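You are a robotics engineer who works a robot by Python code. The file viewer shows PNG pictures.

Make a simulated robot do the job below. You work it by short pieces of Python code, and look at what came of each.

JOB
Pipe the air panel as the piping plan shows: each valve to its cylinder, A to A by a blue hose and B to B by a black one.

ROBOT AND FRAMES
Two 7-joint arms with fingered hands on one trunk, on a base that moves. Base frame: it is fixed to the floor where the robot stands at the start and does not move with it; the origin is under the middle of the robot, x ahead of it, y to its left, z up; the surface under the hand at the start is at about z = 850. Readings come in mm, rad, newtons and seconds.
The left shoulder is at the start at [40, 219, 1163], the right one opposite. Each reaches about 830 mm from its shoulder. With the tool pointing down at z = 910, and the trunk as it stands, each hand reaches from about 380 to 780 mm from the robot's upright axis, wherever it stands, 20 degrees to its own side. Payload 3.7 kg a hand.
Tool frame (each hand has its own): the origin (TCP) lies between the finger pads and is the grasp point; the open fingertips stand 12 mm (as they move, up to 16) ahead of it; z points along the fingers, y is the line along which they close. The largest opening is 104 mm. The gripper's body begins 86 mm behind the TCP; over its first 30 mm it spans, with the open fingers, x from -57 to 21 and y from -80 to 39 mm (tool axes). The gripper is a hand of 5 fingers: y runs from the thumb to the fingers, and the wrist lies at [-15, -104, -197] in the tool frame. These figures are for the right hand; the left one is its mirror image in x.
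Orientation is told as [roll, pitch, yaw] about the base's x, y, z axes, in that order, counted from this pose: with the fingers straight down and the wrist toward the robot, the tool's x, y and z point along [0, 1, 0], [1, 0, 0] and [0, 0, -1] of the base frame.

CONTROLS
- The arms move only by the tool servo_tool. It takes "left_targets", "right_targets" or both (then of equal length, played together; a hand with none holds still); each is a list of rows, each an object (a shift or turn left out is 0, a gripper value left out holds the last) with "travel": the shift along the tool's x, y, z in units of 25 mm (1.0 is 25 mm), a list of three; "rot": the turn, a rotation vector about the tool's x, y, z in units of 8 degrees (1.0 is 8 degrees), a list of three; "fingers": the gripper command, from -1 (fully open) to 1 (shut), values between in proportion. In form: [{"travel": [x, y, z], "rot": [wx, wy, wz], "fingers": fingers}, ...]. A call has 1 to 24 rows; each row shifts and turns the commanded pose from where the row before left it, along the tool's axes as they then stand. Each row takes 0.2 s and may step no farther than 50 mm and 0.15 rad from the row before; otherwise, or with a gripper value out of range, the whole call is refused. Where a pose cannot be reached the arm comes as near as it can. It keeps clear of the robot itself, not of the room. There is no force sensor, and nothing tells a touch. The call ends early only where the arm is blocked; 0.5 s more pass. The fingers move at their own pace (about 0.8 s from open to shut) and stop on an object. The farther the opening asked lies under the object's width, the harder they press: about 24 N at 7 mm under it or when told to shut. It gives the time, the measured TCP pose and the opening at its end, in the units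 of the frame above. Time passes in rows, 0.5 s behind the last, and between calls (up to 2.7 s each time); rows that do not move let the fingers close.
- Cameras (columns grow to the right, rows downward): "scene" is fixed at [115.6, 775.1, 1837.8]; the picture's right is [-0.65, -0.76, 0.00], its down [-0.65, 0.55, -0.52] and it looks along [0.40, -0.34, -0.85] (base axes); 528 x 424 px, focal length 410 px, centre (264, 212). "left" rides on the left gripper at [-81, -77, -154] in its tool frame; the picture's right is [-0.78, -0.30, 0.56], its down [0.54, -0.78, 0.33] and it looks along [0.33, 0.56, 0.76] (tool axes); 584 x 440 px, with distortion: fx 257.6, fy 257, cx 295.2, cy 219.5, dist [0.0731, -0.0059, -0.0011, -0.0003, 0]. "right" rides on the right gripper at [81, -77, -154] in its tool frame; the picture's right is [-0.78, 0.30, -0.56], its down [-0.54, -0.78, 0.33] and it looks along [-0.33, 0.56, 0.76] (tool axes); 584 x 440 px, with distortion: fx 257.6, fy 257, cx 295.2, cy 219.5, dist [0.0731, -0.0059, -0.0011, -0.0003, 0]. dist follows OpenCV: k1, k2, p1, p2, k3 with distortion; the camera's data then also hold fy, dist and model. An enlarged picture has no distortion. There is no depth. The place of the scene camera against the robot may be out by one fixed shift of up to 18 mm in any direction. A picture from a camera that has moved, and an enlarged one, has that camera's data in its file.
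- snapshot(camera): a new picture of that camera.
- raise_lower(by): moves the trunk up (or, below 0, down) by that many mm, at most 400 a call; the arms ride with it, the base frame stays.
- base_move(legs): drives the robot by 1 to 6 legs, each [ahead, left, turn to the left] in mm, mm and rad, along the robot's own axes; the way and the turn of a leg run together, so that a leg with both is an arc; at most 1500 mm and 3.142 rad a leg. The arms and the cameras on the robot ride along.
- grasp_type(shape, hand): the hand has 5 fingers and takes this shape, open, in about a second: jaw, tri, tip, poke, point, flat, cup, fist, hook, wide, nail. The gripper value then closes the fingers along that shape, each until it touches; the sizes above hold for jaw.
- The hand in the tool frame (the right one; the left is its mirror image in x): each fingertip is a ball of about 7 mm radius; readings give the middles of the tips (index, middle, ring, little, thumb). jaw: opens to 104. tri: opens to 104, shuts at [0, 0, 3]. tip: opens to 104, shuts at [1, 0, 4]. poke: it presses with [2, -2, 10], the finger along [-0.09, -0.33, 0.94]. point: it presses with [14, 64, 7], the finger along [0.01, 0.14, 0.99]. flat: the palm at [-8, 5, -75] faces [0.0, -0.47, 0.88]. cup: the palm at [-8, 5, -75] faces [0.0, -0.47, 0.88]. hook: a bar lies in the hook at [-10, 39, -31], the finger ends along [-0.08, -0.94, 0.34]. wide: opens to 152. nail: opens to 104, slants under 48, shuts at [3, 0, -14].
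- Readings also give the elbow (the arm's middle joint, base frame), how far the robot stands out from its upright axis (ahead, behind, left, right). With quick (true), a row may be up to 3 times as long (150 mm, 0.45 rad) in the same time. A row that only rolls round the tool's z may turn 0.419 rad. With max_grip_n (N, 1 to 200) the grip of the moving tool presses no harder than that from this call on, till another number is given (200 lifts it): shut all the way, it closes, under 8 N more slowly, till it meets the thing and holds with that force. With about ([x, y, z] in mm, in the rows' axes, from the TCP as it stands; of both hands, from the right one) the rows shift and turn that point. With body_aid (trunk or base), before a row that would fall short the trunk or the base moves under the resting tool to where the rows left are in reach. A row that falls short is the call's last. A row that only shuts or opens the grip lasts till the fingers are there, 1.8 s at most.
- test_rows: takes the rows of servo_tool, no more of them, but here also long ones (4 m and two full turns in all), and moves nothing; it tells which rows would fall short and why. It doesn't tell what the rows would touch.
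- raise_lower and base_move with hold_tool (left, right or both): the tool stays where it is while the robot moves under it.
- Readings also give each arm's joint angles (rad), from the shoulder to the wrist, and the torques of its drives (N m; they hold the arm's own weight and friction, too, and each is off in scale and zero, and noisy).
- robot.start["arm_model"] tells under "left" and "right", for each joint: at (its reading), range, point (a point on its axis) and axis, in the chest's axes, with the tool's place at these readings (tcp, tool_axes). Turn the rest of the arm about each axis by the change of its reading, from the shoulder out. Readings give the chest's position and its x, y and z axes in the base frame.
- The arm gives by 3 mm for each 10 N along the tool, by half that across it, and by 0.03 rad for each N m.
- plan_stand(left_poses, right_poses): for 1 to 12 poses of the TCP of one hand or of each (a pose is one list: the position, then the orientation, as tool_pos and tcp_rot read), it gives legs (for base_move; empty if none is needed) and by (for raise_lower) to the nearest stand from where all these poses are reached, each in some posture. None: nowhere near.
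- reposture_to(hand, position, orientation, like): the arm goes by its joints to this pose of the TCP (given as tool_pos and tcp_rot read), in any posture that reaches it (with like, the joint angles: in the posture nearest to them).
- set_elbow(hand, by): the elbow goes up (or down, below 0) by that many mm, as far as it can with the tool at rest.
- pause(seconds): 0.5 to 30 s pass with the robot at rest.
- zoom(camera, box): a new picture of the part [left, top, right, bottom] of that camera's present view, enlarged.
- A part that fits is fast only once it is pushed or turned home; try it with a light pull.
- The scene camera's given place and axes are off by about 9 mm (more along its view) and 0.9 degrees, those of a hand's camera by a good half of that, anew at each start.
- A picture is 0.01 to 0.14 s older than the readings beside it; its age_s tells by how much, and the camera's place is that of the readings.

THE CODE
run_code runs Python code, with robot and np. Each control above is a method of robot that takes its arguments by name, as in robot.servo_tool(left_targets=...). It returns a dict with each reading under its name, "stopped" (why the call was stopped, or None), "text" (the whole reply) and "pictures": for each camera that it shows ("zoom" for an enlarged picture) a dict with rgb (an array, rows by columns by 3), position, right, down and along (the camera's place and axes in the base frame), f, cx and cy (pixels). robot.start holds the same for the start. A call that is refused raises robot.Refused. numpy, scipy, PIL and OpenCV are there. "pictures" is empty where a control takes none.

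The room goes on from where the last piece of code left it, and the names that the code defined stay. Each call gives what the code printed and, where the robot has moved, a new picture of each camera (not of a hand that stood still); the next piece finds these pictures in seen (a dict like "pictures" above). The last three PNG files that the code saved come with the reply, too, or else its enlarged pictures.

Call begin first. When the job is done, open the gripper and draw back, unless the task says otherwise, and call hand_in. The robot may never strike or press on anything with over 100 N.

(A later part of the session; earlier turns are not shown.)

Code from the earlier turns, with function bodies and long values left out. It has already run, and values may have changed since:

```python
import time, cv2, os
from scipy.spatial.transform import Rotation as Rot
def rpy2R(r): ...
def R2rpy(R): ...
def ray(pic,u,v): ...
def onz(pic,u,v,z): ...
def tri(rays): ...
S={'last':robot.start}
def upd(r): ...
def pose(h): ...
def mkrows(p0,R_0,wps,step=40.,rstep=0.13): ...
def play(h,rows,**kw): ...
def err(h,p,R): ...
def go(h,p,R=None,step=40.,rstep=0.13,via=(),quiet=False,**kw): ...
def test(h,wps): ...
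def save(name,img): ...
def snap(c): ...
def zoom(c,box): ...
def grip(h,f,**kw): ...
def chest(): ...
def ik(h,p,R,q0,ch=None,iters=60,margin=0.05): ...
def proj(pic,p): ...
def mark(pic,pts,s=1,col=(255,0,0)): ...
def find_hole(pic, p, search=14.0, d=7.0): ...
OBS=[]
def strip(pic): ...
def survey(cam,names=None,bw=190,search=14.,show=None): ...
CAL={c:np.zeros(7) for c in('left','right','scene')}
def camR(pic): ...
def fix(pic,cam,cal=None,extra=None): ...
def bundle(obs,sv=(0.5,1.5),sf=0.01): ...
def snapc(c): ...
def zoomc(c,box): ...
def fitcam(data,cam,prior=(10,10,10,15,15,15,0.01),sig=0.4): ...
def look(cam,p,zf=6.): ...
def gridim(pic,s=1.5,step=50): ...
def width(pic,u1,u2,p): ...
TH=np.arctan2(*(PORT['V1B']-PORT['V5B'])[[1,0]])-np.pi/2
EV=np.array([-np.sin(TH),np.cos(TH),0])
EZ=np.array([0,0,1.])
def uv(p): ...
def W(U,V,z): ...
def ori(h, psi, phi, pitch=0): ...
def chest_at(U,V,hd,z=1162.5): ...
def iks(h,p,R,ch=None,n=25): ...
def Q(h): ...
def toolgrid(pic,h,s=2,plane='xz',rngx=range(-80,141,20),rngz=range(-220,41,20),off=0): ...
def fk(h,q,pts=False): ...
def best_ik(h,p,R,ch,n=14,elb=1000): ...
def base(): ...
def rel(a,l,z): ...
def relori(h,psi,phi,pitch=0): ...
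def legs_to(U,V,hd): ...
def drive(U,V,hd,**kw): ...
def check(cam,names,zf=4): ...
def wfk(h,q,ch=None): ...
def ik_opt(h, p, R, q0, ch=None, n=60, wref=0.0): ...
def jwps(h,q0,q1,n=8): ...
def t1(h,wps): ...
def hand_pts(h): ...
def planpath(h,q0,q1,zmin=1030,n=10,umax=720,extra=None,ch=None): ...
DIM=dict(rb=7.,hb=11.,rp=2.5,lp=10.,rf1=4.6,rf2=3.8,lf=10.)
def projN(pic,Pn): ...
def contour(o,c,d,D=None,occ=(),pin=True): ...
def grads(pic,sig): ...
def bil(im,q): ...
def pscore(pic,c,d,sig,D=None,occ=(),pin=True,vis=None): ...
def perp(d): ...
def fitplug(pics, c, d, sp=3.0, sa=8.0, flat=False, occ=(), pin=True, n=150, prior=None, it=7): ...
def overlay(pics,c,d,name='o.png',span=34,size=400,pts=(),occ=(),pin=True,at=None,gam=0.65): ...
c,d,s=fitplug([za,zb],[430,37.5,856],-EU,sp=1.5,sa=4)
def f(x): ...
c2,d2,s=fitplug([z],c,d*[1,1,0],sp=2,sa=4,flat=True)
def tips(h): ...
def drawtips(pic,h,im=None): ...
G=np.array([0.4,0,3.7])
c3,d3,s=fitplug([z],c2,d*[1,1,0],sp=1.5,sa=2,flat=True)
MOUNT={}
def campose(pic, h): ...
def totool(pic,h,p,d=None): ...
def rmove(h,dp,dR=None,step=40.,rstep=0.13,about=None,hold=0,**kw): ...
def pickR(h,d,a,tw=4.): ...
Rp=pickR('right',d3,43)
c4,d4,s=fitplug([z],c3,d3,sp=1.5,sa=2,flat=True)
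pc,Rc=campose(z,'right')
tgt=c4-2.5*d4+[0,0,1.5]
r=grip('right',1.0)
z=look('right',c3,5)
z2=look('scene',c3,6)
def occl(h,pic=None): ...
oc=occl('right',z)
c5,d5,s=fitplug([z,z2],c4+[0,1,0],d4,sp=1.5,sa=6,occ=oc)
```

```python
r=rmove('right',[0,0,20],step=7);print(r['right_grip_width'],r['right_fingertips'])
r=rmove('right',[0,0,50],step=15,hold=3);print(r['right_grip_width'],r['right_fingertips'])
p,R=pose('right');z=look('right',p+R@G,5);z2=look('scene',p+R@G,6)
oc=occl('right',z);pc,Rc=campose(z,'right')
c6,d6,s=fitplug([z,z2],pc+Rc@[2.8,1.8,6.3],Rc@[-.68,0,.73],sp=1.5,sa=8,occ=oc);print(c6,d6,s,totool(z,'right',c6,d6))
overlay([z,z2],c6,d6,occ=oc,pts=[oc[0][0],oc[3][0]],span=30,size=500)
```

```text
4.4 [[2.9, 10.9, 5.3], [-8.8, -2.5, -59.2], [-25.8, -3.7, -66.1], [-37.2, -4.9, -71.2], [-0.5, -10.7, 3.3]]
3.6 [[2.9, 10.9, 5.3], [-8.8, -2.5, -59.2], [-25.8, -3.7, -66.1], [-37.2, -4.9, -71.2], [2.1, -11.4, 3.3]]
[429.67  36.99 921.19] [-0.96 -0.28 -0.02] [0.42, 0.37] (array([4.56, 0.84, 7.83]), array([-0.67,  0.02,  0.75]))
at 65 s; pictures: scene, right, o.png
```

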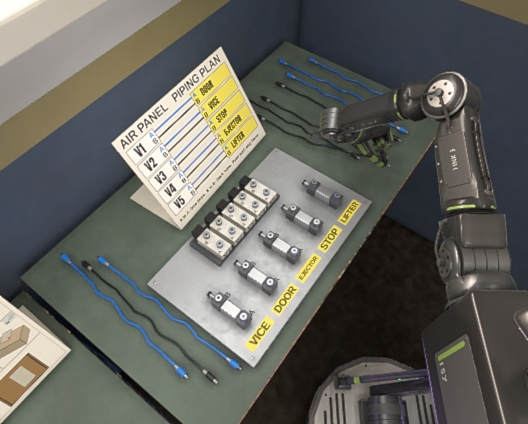

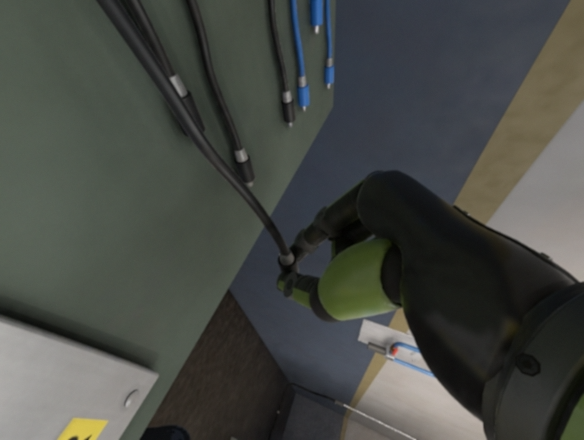

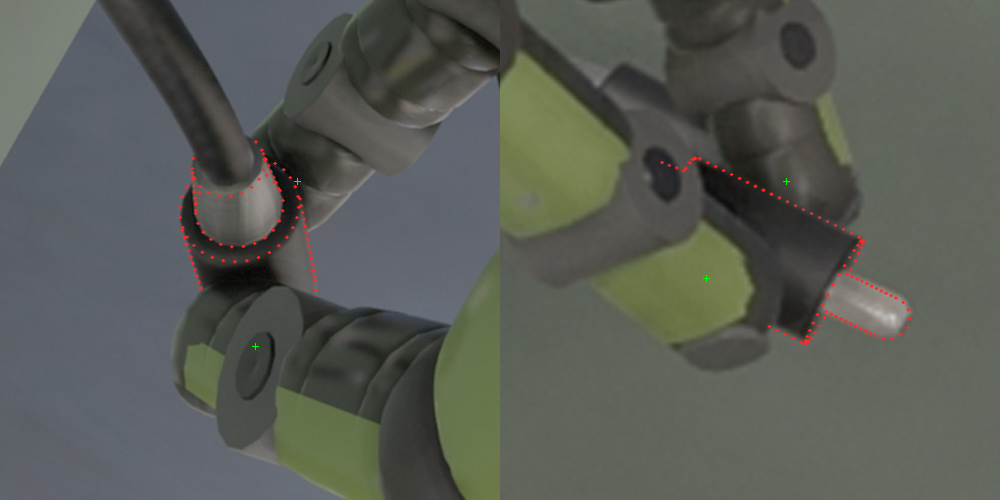

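```python
print(t1('right',[(pose('right')[0]+[0,0,120],pose('right')[1])]))
r=rmove('right',[0,0,120],step=25);upd(robot.pause(seconds=6));print(S['last']['right_grip_width'],S['last']['right_fingertips'],Q('right'))
p,R=pose('right');z=look('right',p+R@G,5);z2=look('scene',p+R@G,6)
oc=occl('right',z);pc,Rc=campose(z,'right')
c6,d6,s=fitplug([z,z2],pc+Rc@[4.5,.8,7.8],Rc@[-.68,0,.73],sp=1.5,sa=8,occ=oc);print(c6,d6,s,totool(z,'right',c6,d6))
overlay([z,z2],c6,d6,occ=oc,pts=[oc[0][0],oc[3][0]],span=30,size=400)
z3=zoomc('scene',[240,60,440,200]);save('t.png',(255*(z3['rgb']/255.)**.6).astype(np.uint8))
```

```text
every row is in reach
3.1 [[2.9, 10.9, 5.3], [-8.8, -2.5, -59.2], [-25.8, -3.7, -66.1], [-37.2, -4.9, -71.2], [3.3, -10.5, 3.9]] [ 0.04  2.23 -0.83  1.54 -1.35  1.74 -1.77]
[ 429.29   37.73 1040.74] [-0.96 -0.28 -0.  ] [0.4, 0.31] (array([5.77, 1.02, 7.13]), array([-0.68,  0.02,  0.73]))
at 72 s; pictures: scene, right, o.png, t.png
```

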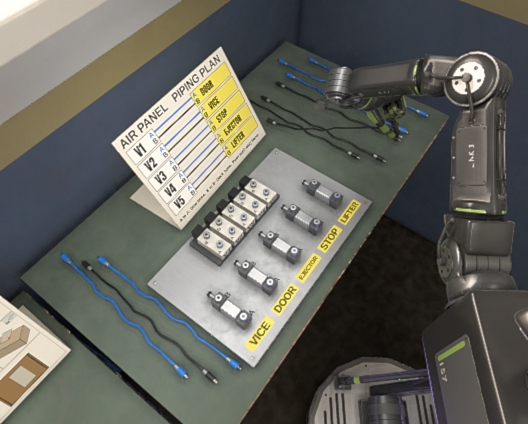

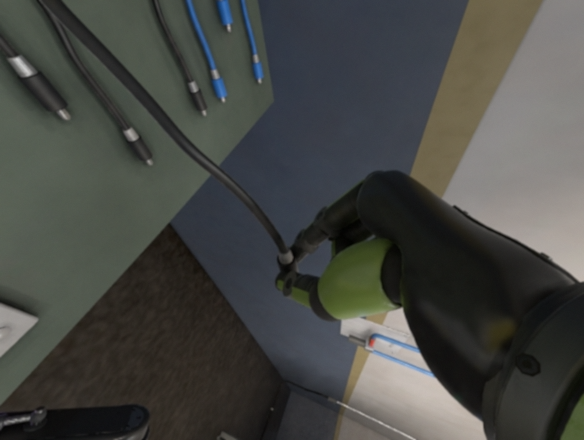

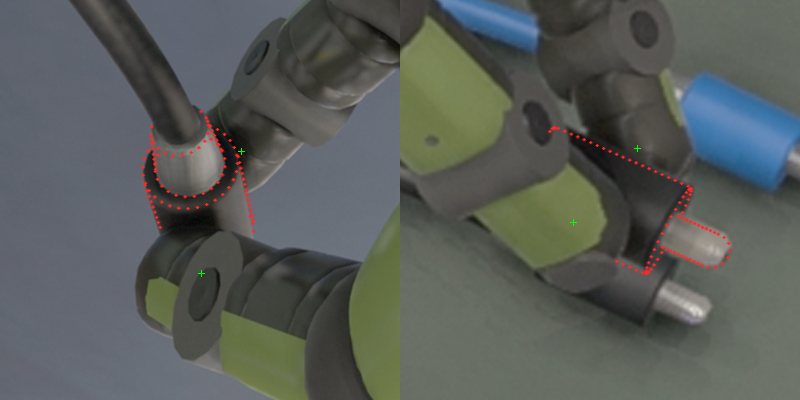

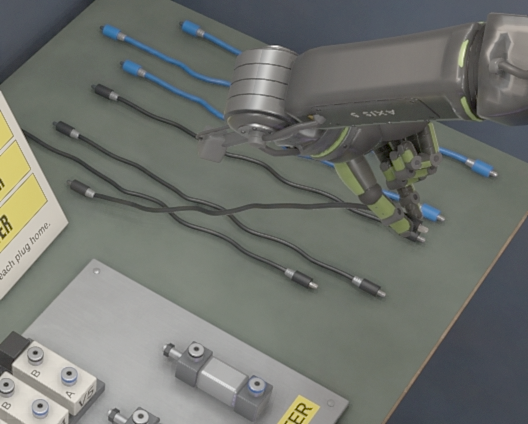

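```python
def route(h,p,R,zmin=1030,seed=None,show=False,**kw):
    q0=Q(h);q1,ok=ik_opt(h,p,R,q0 if seed is None else seed)
    if not ok:print('no ik');return None
    qs,wp=planpath(h,q0,q1,zmin=zmin,**kw);wp[-1]=(np.array(p,float),R)
    tx=t1(h,wp);print(q1,tx)
    if show:
        for q,w in zip(qs,wp):print('  ',q,uv(w[0]).round(),np.degrees(R2rpy(w[1])-[0,0,TH]).round())
    return wp if tx.startswith('every') else None
for p,R in [(W(480,-70,1200),ori('right',-70,20)),(W(520,-70,1200),ori('right',-45,43)),(W(520,-60,1200),ori('right',-20,43))]:
    print(t1('right',[(p,R)]));wp=route('right',p,R,zmin=1040,show=True,n=6)
```

```text
every row is in reach
[ 1.32  2.33 -0.77  1.86 -1.83  1.7  -1.7 ] every row is in reach
   [ 0.25  2.22 -0.81  1.59 -1.43  1.67 -1.76] [ 461.  -54. 1048.] [-34.   9. -80.]
   [ 0.47  2.21 -0.8   1.64 -1.51  1.65 -1.75] [ 487.  -41. 1062.] [-23.  10. -74.]
   [ 0.68  2.2  -0.79  1.7  -1.59  1.64 -1.74] [ 506.  -31. 1086.] [-12.  10. -69.]
   [ 0.9   2.21 -0.79  1.75 -1.67  1.65 -1.73] [ 517.  -26. 1119.] [ -1.   8. -65.]
   [ 1.11  2.23 -0.78  1.81 -1.75  1.66 -1.71] [ 514.  -35. 1159.] [ 10.   4. -65.]
   [ 1.32  2.33 -0.77  1.86 -1.83  1.7  -1.7 ] [ 480.  -70. 1200.] [ 20.   0. -70.]
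every row is in reach
[ 1.97  2.21 -0.98  1.69 -1.76  1.54 -2.17] every row is in reach
   [ 0.36  2.22 -0.85  1.56 -1.42  1.67 -1.84] [ 462.  -58. 1055.] [-32.  13. -79.]
   [ 0.68  2.21 -0.88  1.59 -1.49  1.63 -1.91] [ 488.  -52. 1076.] [-16.  17. -69.]
   [ 1.    2.21 -0.9   1.61 -1.56  1.6  -1.97] [ 506.  -50. 1104.] [  0.  17. -60.]
   [ 1.32  2.21 -0.93  1.64 -1.62  1.58 -2.04] [ 518.  -52. 1136.] [ 16.  13. -52.]
   [ 1.64  2.21 -0.95  1.67 -1.69  1.56 -2.11] [ 522.  -59. 1169.] [ 30.   7. -47.]
   [ 1.97  2.21 -0.98  1.69 -1.76  1.54 -2.17] [ 520.  -70. 1200.] [ 43.   0. -45.]
every row is in reach
[ 1.83  2.14 -0.93  1.37 -1.39  1.57 -2.66] every row is in reach
   [ 0.34  2.22 -0.84  1.51 -1.36  1.67 -1.92] [ 463.  -55. 1058.] [-32.  17. -79.]
   [ 0.63  2.2  -0.86  1.48 -1.36  1.63 -2.07] [ 489.  -47. 1080.] [-16.  25. -66.]
   [ 0.93  2.18 -0.88  1.45 -1.37  1.61 -2.22] [ 506.  -44. 1109.] [  2.  26. -51.]
   [ 1.23  2.17 -0.9   1.42 -1.38  1.59 -2.37] [ 517.  -45. 1139.] [ 19.  22. -37.]
   [ 1.53  2.15 -0.91  1.4  -1.38  1.58 -2.51] [ 521.  -50. 1170.] [ 32.  13. -26.]
   [ 1.83  2.14 -0.93  1.37 -1.39  1.57 -2.66] [ 520.  -60. 1200.] [ 43.   0. -20.]
at 72 s; pictures: scene
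```

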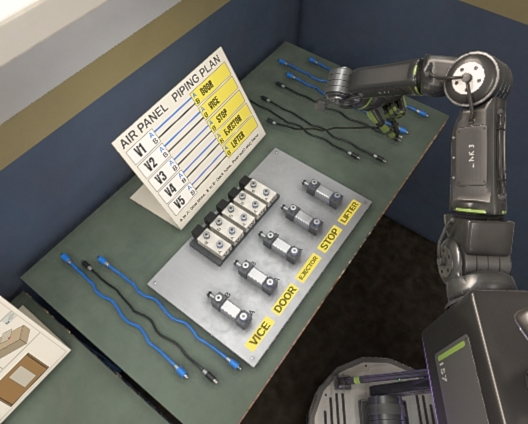

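```python
go('right',W(450,-70,1200),ori('right',-80,10),step=20,rstep=0.07)
s1=zoomc('scene',[240,0,460,177])
go('right',W(480,-70,1220),ori('right',-60,43),step=20,rstep=0.07)
s2=zoomc('scene',[240,0,460,177]);upd(robot.pause(seconds=0.5));s3=zoomc('scene',[240,0,460,177])
save('t.png',(255*(np.hstack([s1['rgb'],s2['rgb'],s3['rgb']])/255.)**.6).astype(np.uint8));print(Q('right'))
```

```text
right at [ 452.3   35.1 1199.2] err [1.69 0.88 0.8 ] [0.1  0.2  0.47] w 0.0
right at [ 485.    45.  1219.7] err [-1.83 -2.08  0.3 ] [ 0.23  0.18 -0.22] w 0.0
[ 1.8   2.36 -0.89  1.9  -1.81  1.52 -1.85]
at 80 s; pictures: scene, right, t.png
```

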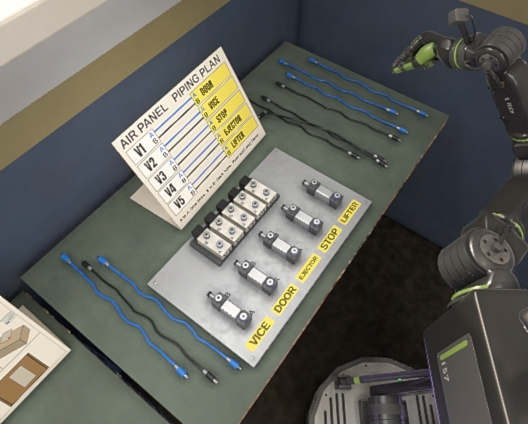

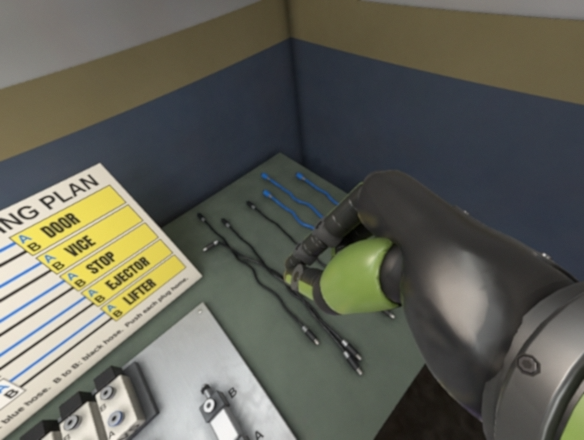

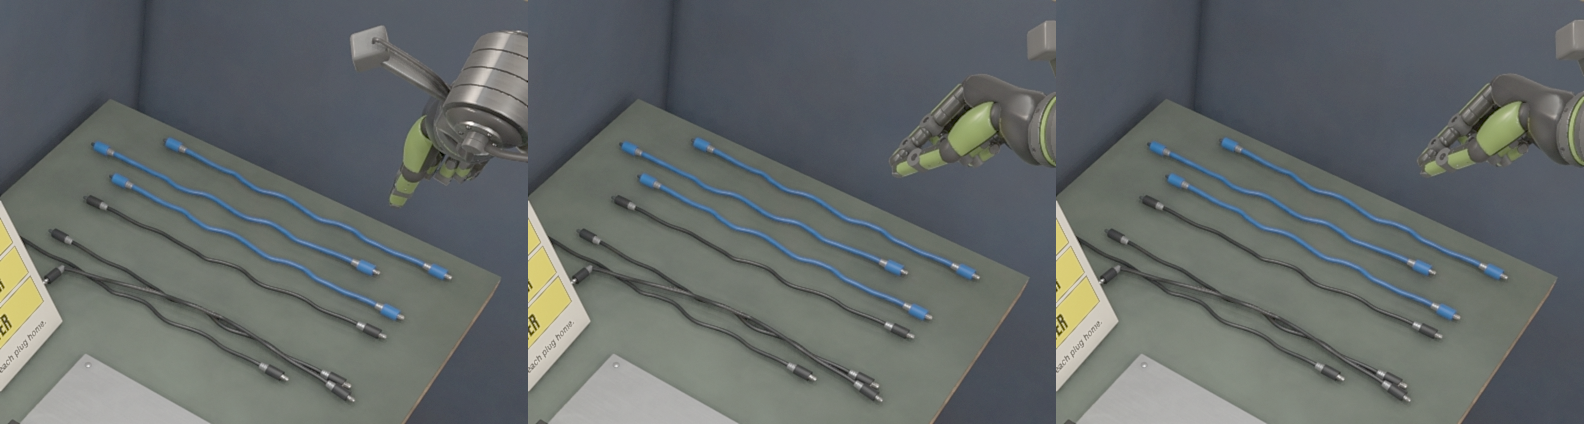

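```python
p,R=pose('right');ims=[]
for sh,f in(('tip',0.73),('nail',0.5),('nail',0.73),('nail',0.9),('tri',0.73),('jaw',0.73)):
    if S['last']['right_shape']!=sh:upd(robot.grasp_type(shape=sh,hand='right'))
    r=grip('right',f);print(sh,f,r['right_grip_width'],r['right_fingertips'])
    z=look('scene',p+R@[0,0,-20],6);z1=look('right',p+R@[0,0,-12],4)
    ims.append(np.vstack([z['rgb'][:,64:464],z1['rgb'][20:420,92:492]]))
g=lambda im:(255*(im/255.)**.55).astype(np.uint8)
save('t1.png',g(np.hstack(ims[:3])));save('t2.png',g(np.hstack(ims[3:])))
z=look('right',W(620,-100,856),2.5);save('t3.png',g(z['rgb']))
```

```text
tip 0.73 13.9 [[-0.3, 13.8, 3.5], [-8.9, -3.8, -47.5], [-24.5, -6.8, -54.8], [-37.2, -8.1, -62.9], [-0.2, -15.8, 3.3]]
nail 0.5 26.7 [[2.1, 20.9, -14.5], [-8.4, -3.7, -47.1], [-24.5, -6.8, -54.8], [-36.8, -7.6, -62.4], [1.9, -21.5, -15.1]]
nail 0.73 12.8 [[2.9, 12.0, -14.2], [-9.0, -3.9, -47.7], [-24.7, -6.6, -56.2], [-36.0, -7.8, -62.0], [3.8, -14.5, -15.4]]
nail 0.9 4.6 [[4.3, 10.7, -14.0], [-7.5, -4.6, -46.6], [-25.3, -7.3, -54.8], [-36.6, -7.8, -60.0], [2.8, -10.4, -15.2]]
tri 0.73 13.2 [[9.3, 14.2, 3.6], [-8.7, 14.0, 4.2], [-25.3, -7.3, -54.8], [-36.2, -7.2, -62.5], [0.0, -15.7, 3.8]]
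jaw 0.73 11.4 [[5.6, 14.6, 4.1], [-11.1, 13.8, 4.9], [-26.3, 15.2, 0.8], [-42.8, 16.5, -11.7], [0.5, -14.6, 3.1]]
at 92 s; pictures: scene, right, t1.png, t2.png, t3.png
```

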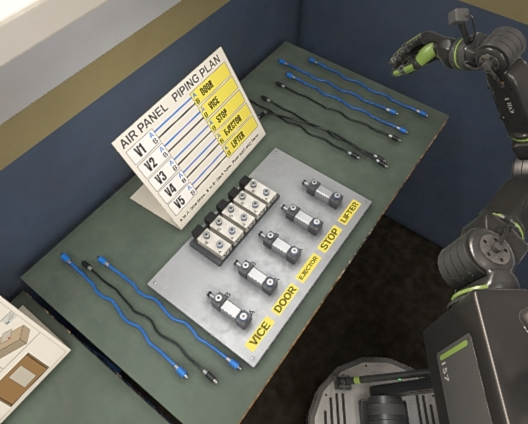

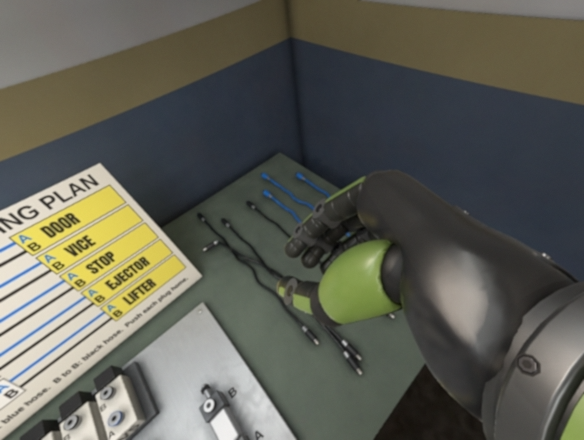

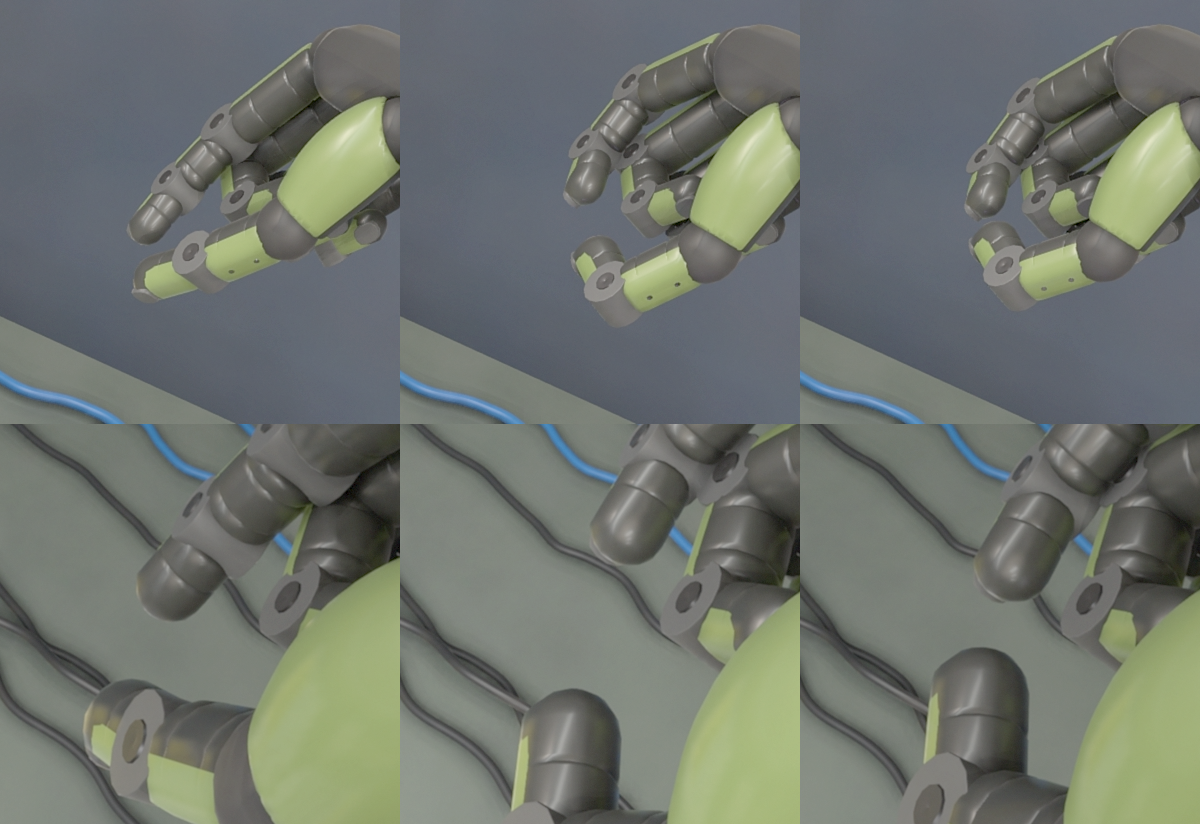

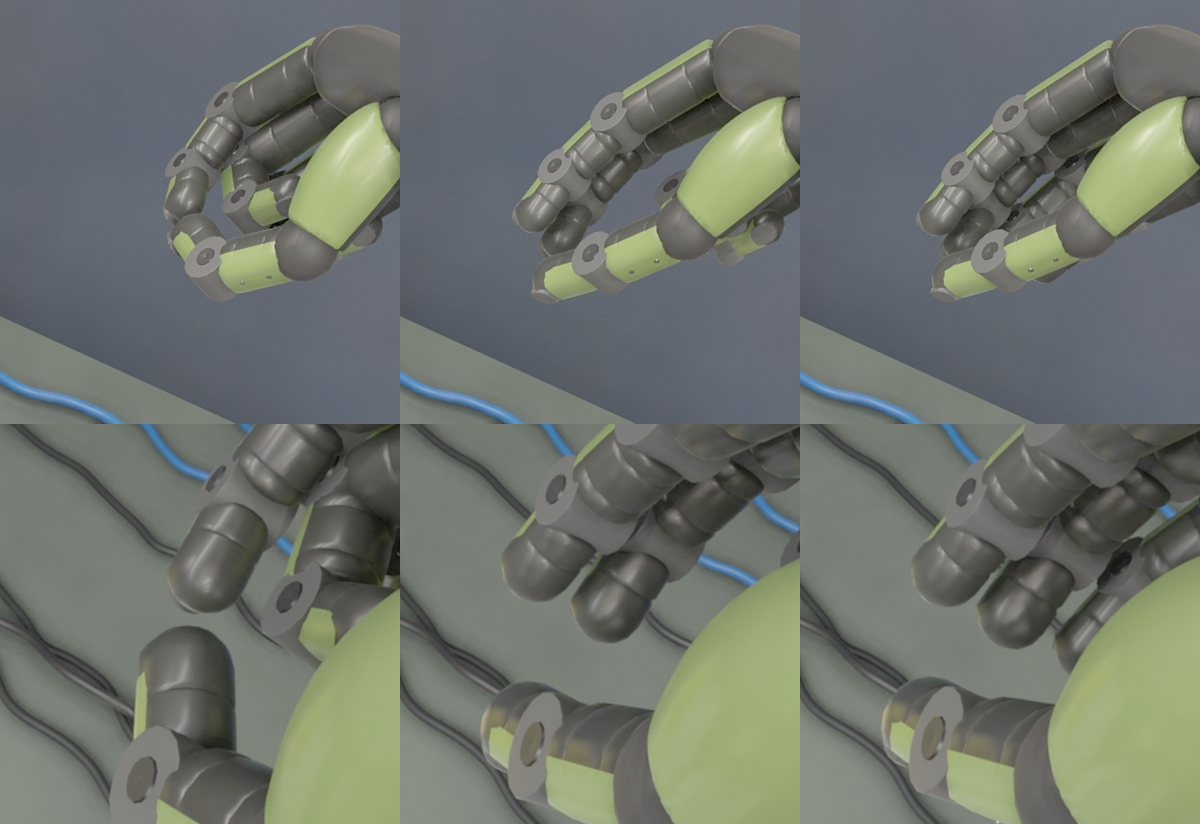

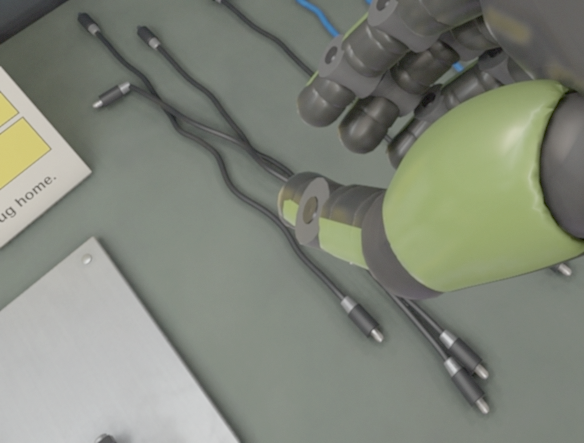

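```python
upd(robot.grasp_type(shape='nail',hand='right'));grip('right',0.5)
z=look('right',W(460,-125,856),6);z2=look('scene',W(470,-125,856),6)
save('t1.png',g(np.hstack([z['rgb'][:424],z2['rgb']])))
z3=look('right',W(780,-80,856),5);z4=look('right',W(620,-115,856),4);save('t2.png',g(np.hstack([z3['rgb'],z4['rgb']])))
```

```text
at 95 s; pictures: scene, right, t1.png, t2.png
```

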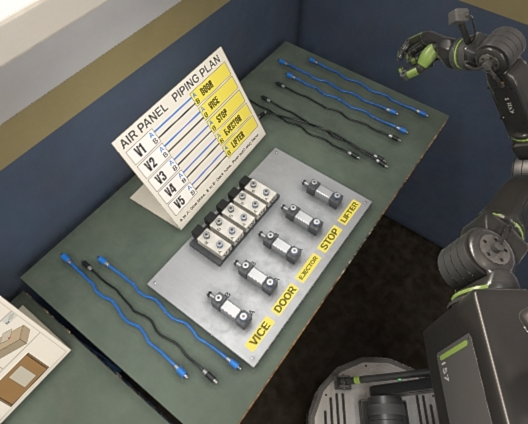

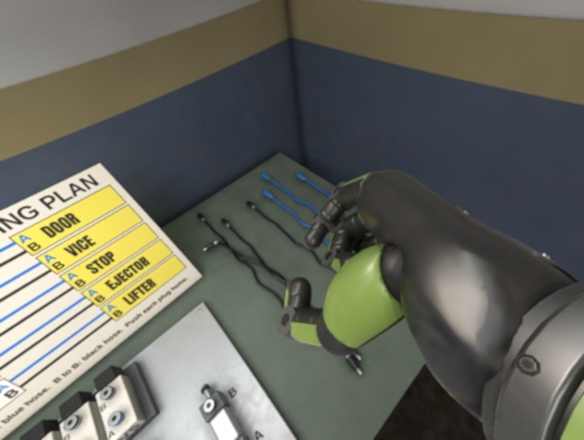

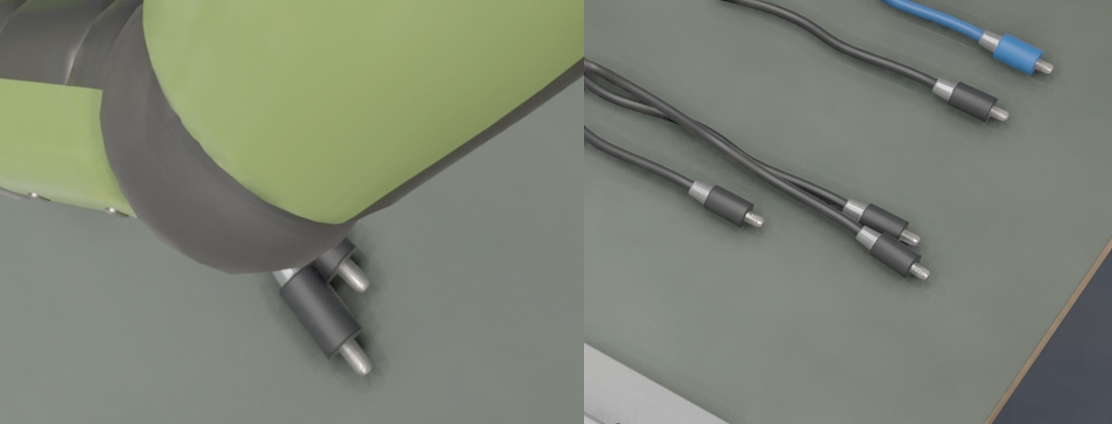

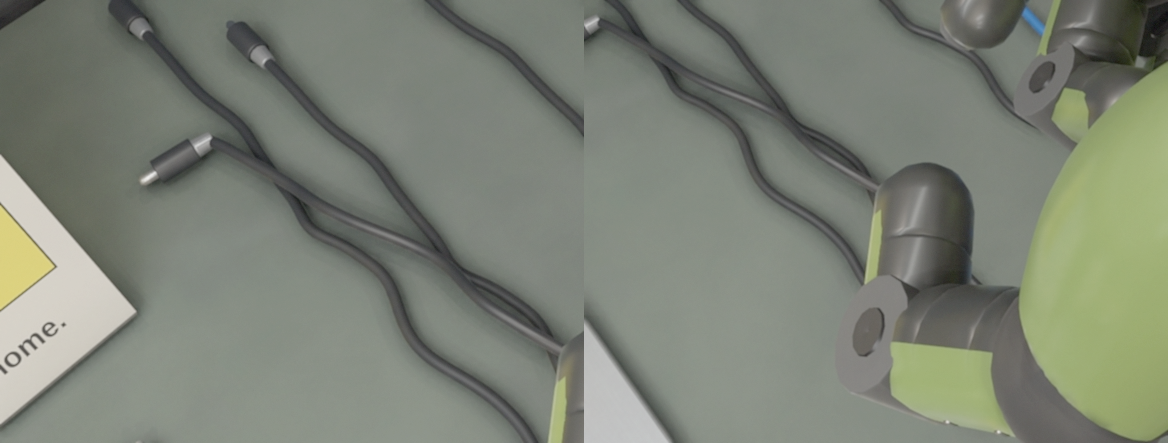

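```python
ZT=855.5
def plug_from(pic,tip,back,sp=1.5,**kw):
    a_=onz(pic,*tip,ZT);b_=onz(pic,*back,ZT);d=(a_-b_)/np.linalg.norm(a_-b_)
    return fitplug([pic],(a_+b_)/2,d,sp=sp,sa=4,flat=True,**kw)
cA,dA,s=plug_from(z2,(345,277),(274,232));print(uv(cA),uv(dA),s)
cB,dB,s=plug_from(z2,(336,242),(260,206));print(uv(cB),uv(dB),s)
GN=np.array([2.7,0,-14.7])
Rn=pickR('right',dA,90,0)
print(t1('right',[(cA+[0,0,150],Rn),(cA+[0,0,50],Rn),(cA-Rn@GN,Rn)]))
go('right',cA+[0,0,40]-Rn@GN,Rn,via=[(cA+[0,0,150],Rn)]);print(Q('right'))
z=look('right',cA,5);c,d,s=fitplug([z],cA,dA,sp=2,sa=3,flat=True);print(uv(c),uv(d),s);overlay([z],c,d,size=500)
```

```text
[ 439.95 -115.32  855.5 ] [-0.99  0.14  0.  ] [0.41]
[ 453.78 -129.39  855.5 ] [-1.   -0.01  0.  ] [0.45]
every row is in reach
right at [449.6 -11.5 878.6] err [2.4  0.82 2.2 ] [-0.1  -0.18 -0.04] w 26.6
[ 1.28  2.17 -1.75  1.86 -2.11  1.44 -0.99]
[ 439.88 -112.33  855.5 ] [-0.99  0.14  0.  ] [0.34]
at 98 s; pictures: scene, right, o.png
```

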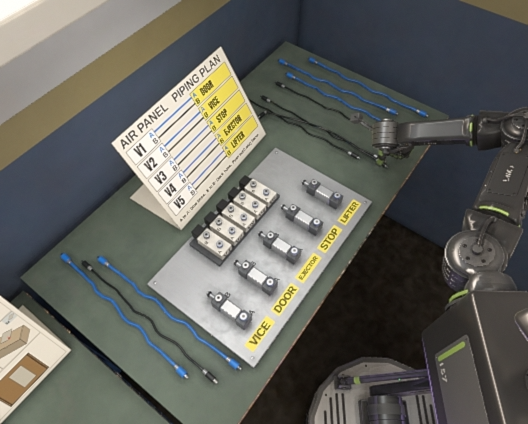

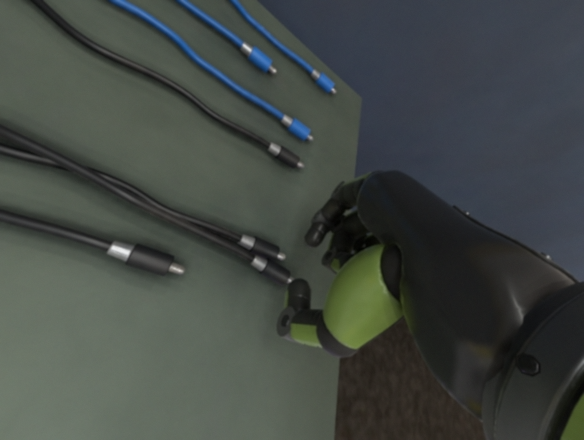

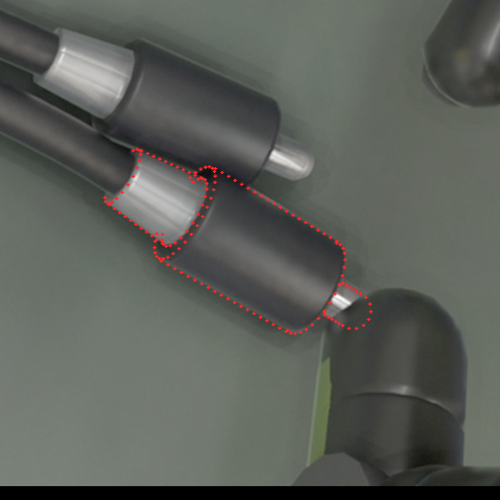

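```python
pc,Rc=campose(z,'right')
I=np.array([2.1,20.9,-14.5])
a_,b_=perp(d)
left=np.cross(EZ,d);left=left*np.sign(left@EV)
tgt=c+d*17-left*15+[0,0,2.5]
rmove('right',tgt+[0,0,20]-(pc+Rc@I));rmove('right',[0,0,-20],step=7)
z=look('right',c,5);ims=[z['rgb']]
rmove('right',left*32-d*5,step=6)
z=look('right',c+left*20,5);ims.append(z['rgb'])
rmove('right',[0,0,35],step=12)
z=look('right',c+left*20,4);ims.append(z['rgb']);save('t.png',g(np.hstack(ims)))
```

```text
at 102 s; pictures: scene, right, t.png
```

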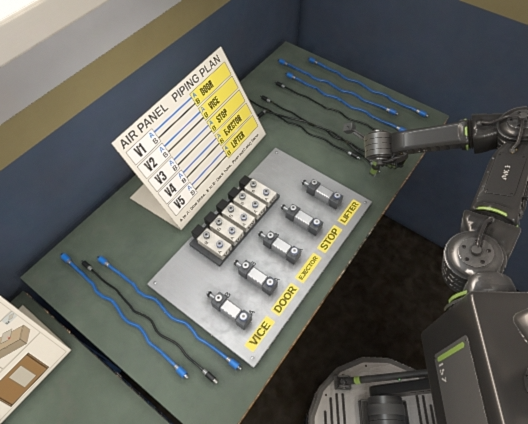

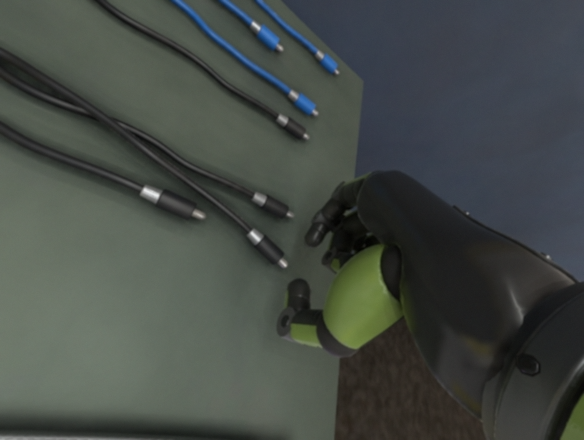

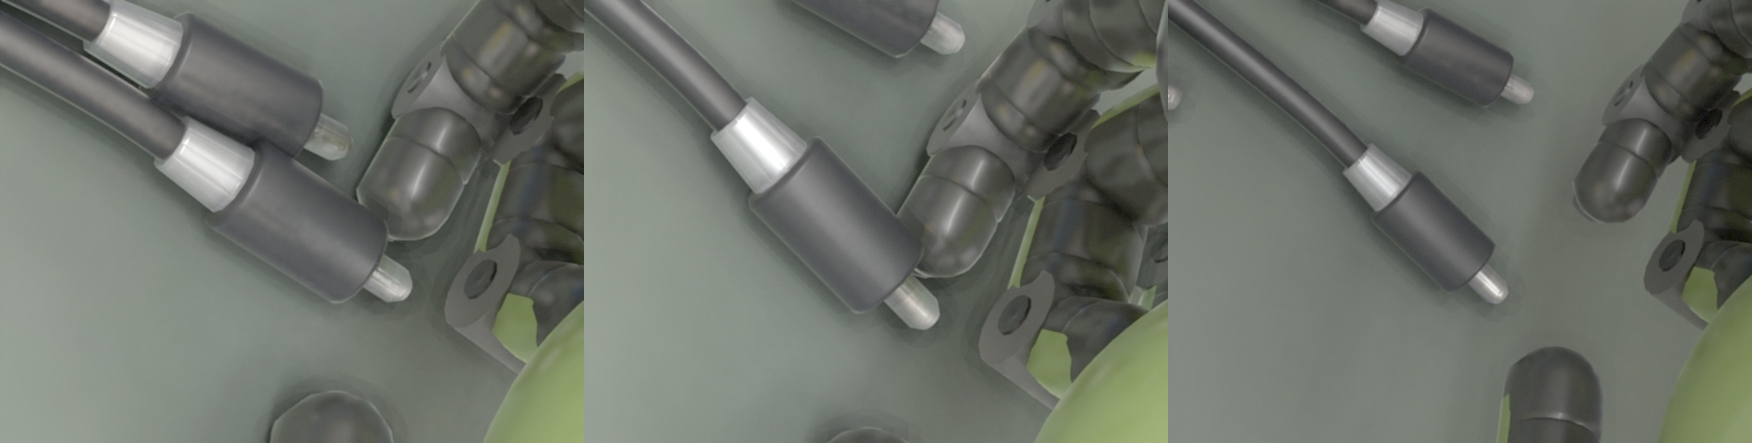

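```python
c,d,s=plug_from(z,(335,300),(182,160));print(uv(c),uv(d),s)
Rn=pickR('right',d,90,0);pc,Rc=campose(z,'right')
rmove('right',c+[0,0,22]-(pc+Rc@GN),Rn@Rc.T,about=GN)
z=look('right',c,5);oc=occl('right',z);c,d,s=fitplug([z],c,d,sp=1.5,sa=2,flat=True);print(uv(c),uv(d),s);pc,Rc=campose(z,'right')
rmove('right',c+[0,0,6]-(pc+Rc@GN),step=8);print(pose('right')[0]+pose('right')[1]@GN)
rmove('right',[0,0,-5.5],step=3);print(pose('right')[0]+pose('right')[1]@GN,S['last']['right_fingertips'])
z=look('right',c,5);ims=[z['rgb']]
r=grip('right',1.0,max_grip_n=6);print(r['right_grip_width'],r['right_fingertips'])
z=look('right',c,5);ims.append(z['rgb'])
r=rmove('right',[0,0,32],step=8);print(r['right_grip_width'],r['right_fingertips'])
z=look('right',c+[0,0,30],5);ims.append(z['rgb']);save('t.png',g(np.hstack(ims)))
```

```text
[448.45 -88.51 855.5 ] [-0.93  0.37  0.  ] [0.38]
[449.09 -87.72 855.5 ] [-0.93  0.37  0.  ] [0.4]
[457.42  15.95 860.21]
[456.92  16.78 857.61] [[2.6, 19.8, -13.8], [-9.1, -4.0, -47.2], [-25.0, -6.7, -55.8], [-36.0, -7.9, -62.9], [1.9, -20.7, -14.8]]
18.1 [[2.3, 15.4, -13.8], [-9.1, -4.0, -47.2], [-25.0, -6.7, -55.8], [-36.0, -7.9, -62.9], [2.0, -15.3, -15.0]]
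9.5 [[4.0, 11.2, -14.0], [-8.5, -3.7, -57.3], [-24.9, -7.1, -63.7], [-35.9, -6.9, -69.2], [2.5, -13.1, -14.7]]
at 107 s; pictures: scene, right, t.png
```

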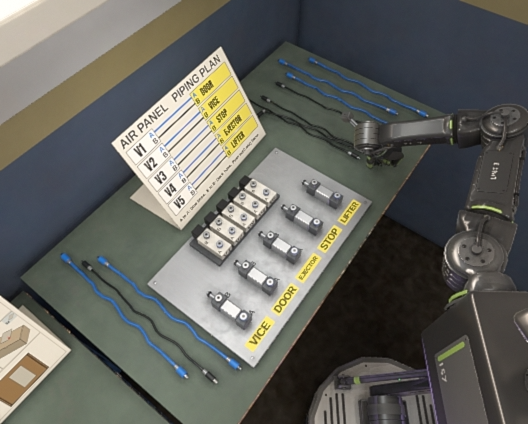

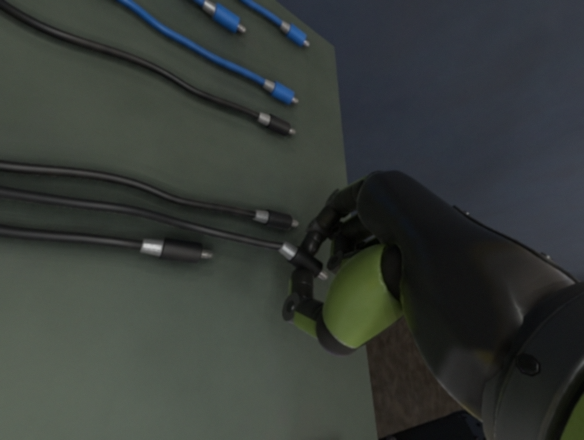

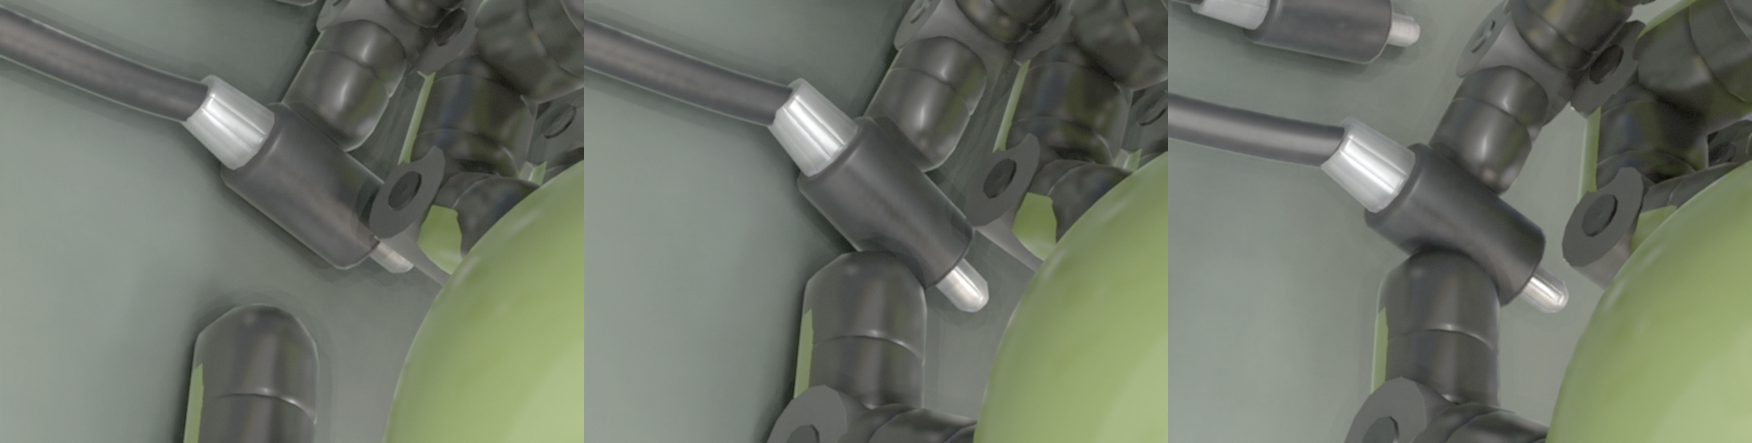

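```python
def tp(pic,h,u,v,k,val):
    # point on a pixel's ray whose tool coordinate k equals val
    o,r_=ray(pic,u,v);p0,R_=campose(pic,h);t=(val-(o-p0)@R_[:,k])/(r_@R_[:,k]);return o+t*r_
def tipocc(h,pic):
    p,R=campose(pic,h);f=np.array(S['last'][h+'_fingertips'])
    return [(p+R@f[0],7),(p+R@f[4],8.3)]
a_=tp(z,'right',395,305,2,-14);b_=tp(z,'right',175,145,2,-14)
oc=tipocc('right',z)
c,d,s=fitplug([z],(a_+b_)/2,a_-b_,sp=2.5,sa=10,occ=oc);print(totool(z,'right',c,d),s);overlay([z],c,d,size=500,occ=oc,pts=[o[0] for o in oc])
for q,_ in oc:
    w=q-c;print(w@d,w-(w@d)*d,np.linalg.norm(w-(w@d)*d))
```

```text
(array([  2.24,   1.  , -10.03]), array([-0.99, -0.12, -0.11])) [0.39]
-2.5733703781657185 [-2.22 -9.68  4.2 ] 10.786017609173141
1.9869465632301817 [ 4.21 13.36  4.53] 14.721342064137199
at 107 s; pictures: o.png
```

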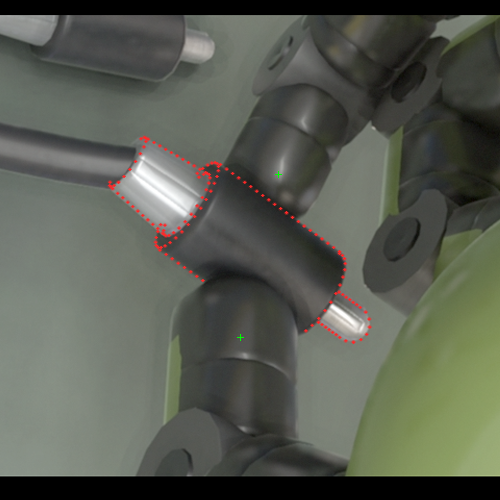

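```python
def handview(h,at=None,zf=5):
    p,R=pose(h);return look(h,p+R@(GN if at is None else np.array(at)),zf)
ims=[]
for i in range(3):
    r=rmove('right',W(10,0,70),step=15);print(pose('right')[0],r['right_grip_width'],r['right_fingertips'][0],r['right_fingertips'][4])
    ims.append(handview('right')['rgb'][:,92:492])
    if r['right_grip_width']<6:break
save('t.png',g(np.hstack(ims)));print(Q('right'))
```

```text
[463.   19.6 942.4] 9.5 [4.0, 11.2, -14.0] [2.5, -13.1, -14.7]
[ 474.7   23.3 1011.6] 9.4 [4.0, 11.2, -14.0] [2.5, -13.1, -14.7]
[ 483.7   27.1 1083.8] 9.4 [4.0, 11.2, -14.0] [2.5, -13.1, -14.7]
[ 0.62  2.26 -0.91  1.66 -1.58  1.72 -1.02]
at 112 s; pictures: scene, right, t.png
```

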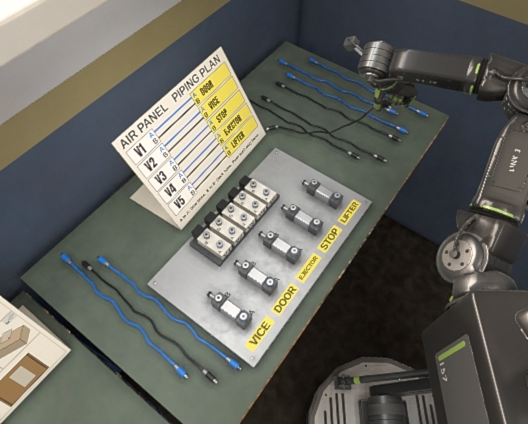

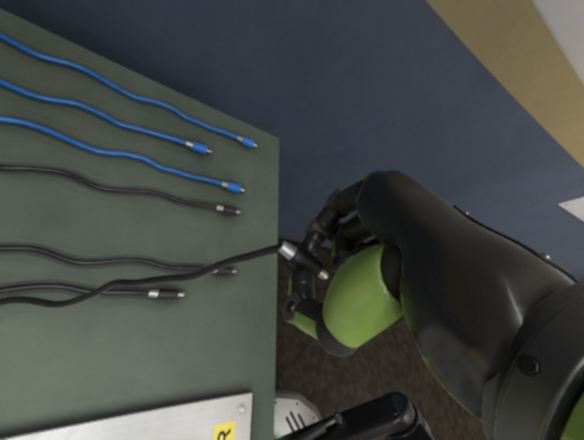

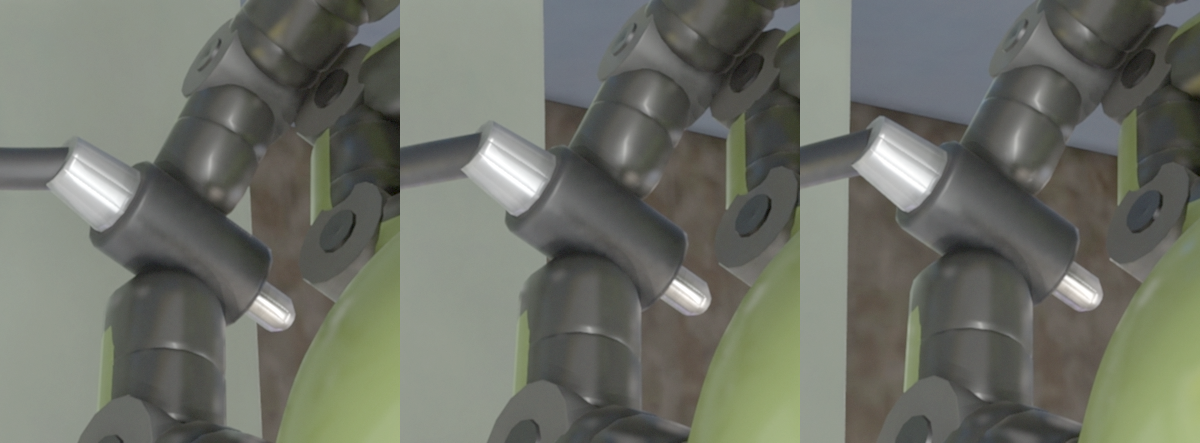

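```python
r=upd(robot.raise_lower(by=65));print(r['right_grip_width'],r['chest position'])
p1,R1=W(520,-80,1270),ori('right',-85,0,-15)
p2,R2=W(550,-70,1385),ori('right',-50,0,-40)
print(t1('right',[(p1,R1),(p2,R2)]))
go('right',p1,R1,step=12,rstep=0.05);ims=[handview('right')['rgb'][:,92:492]]
if S['last']['right_grip_width']>6:
    go('right',p2,R2,step=12,rstep=0.05);ims.append(handview('right')['rgb'][:,92:492])
save('t.png',g(np.hstack(ims)));print(Q('right'))
ims=[]
for i in range(4):
    z=look('scene',W(560,-70,950),4);ims.append(z['rgb'][:,64:464]);upd(robot.pause(seconds=0.5))
save('t2.png',g(np.hstack(ims)))
```

```text
9.4 [-103.7, 396.3, 1227.5]
every row is in reach
right at [ 522.8   43.5 1272.7] err [ 1.6  -1.06 -2.7 ] [0.41 0.25 0.08] w 9.4
right at [ 551.8   59.1 1383.1] err [-0.52  0.01  1.9 ] [-0.21  0.01  0.07] w 9.4
[ 0.94  2.33 -0.56  1.88 -2.27  1.44 -1.93]
at 126 s; pictures: scene, right, left, t.png, t2.png
```

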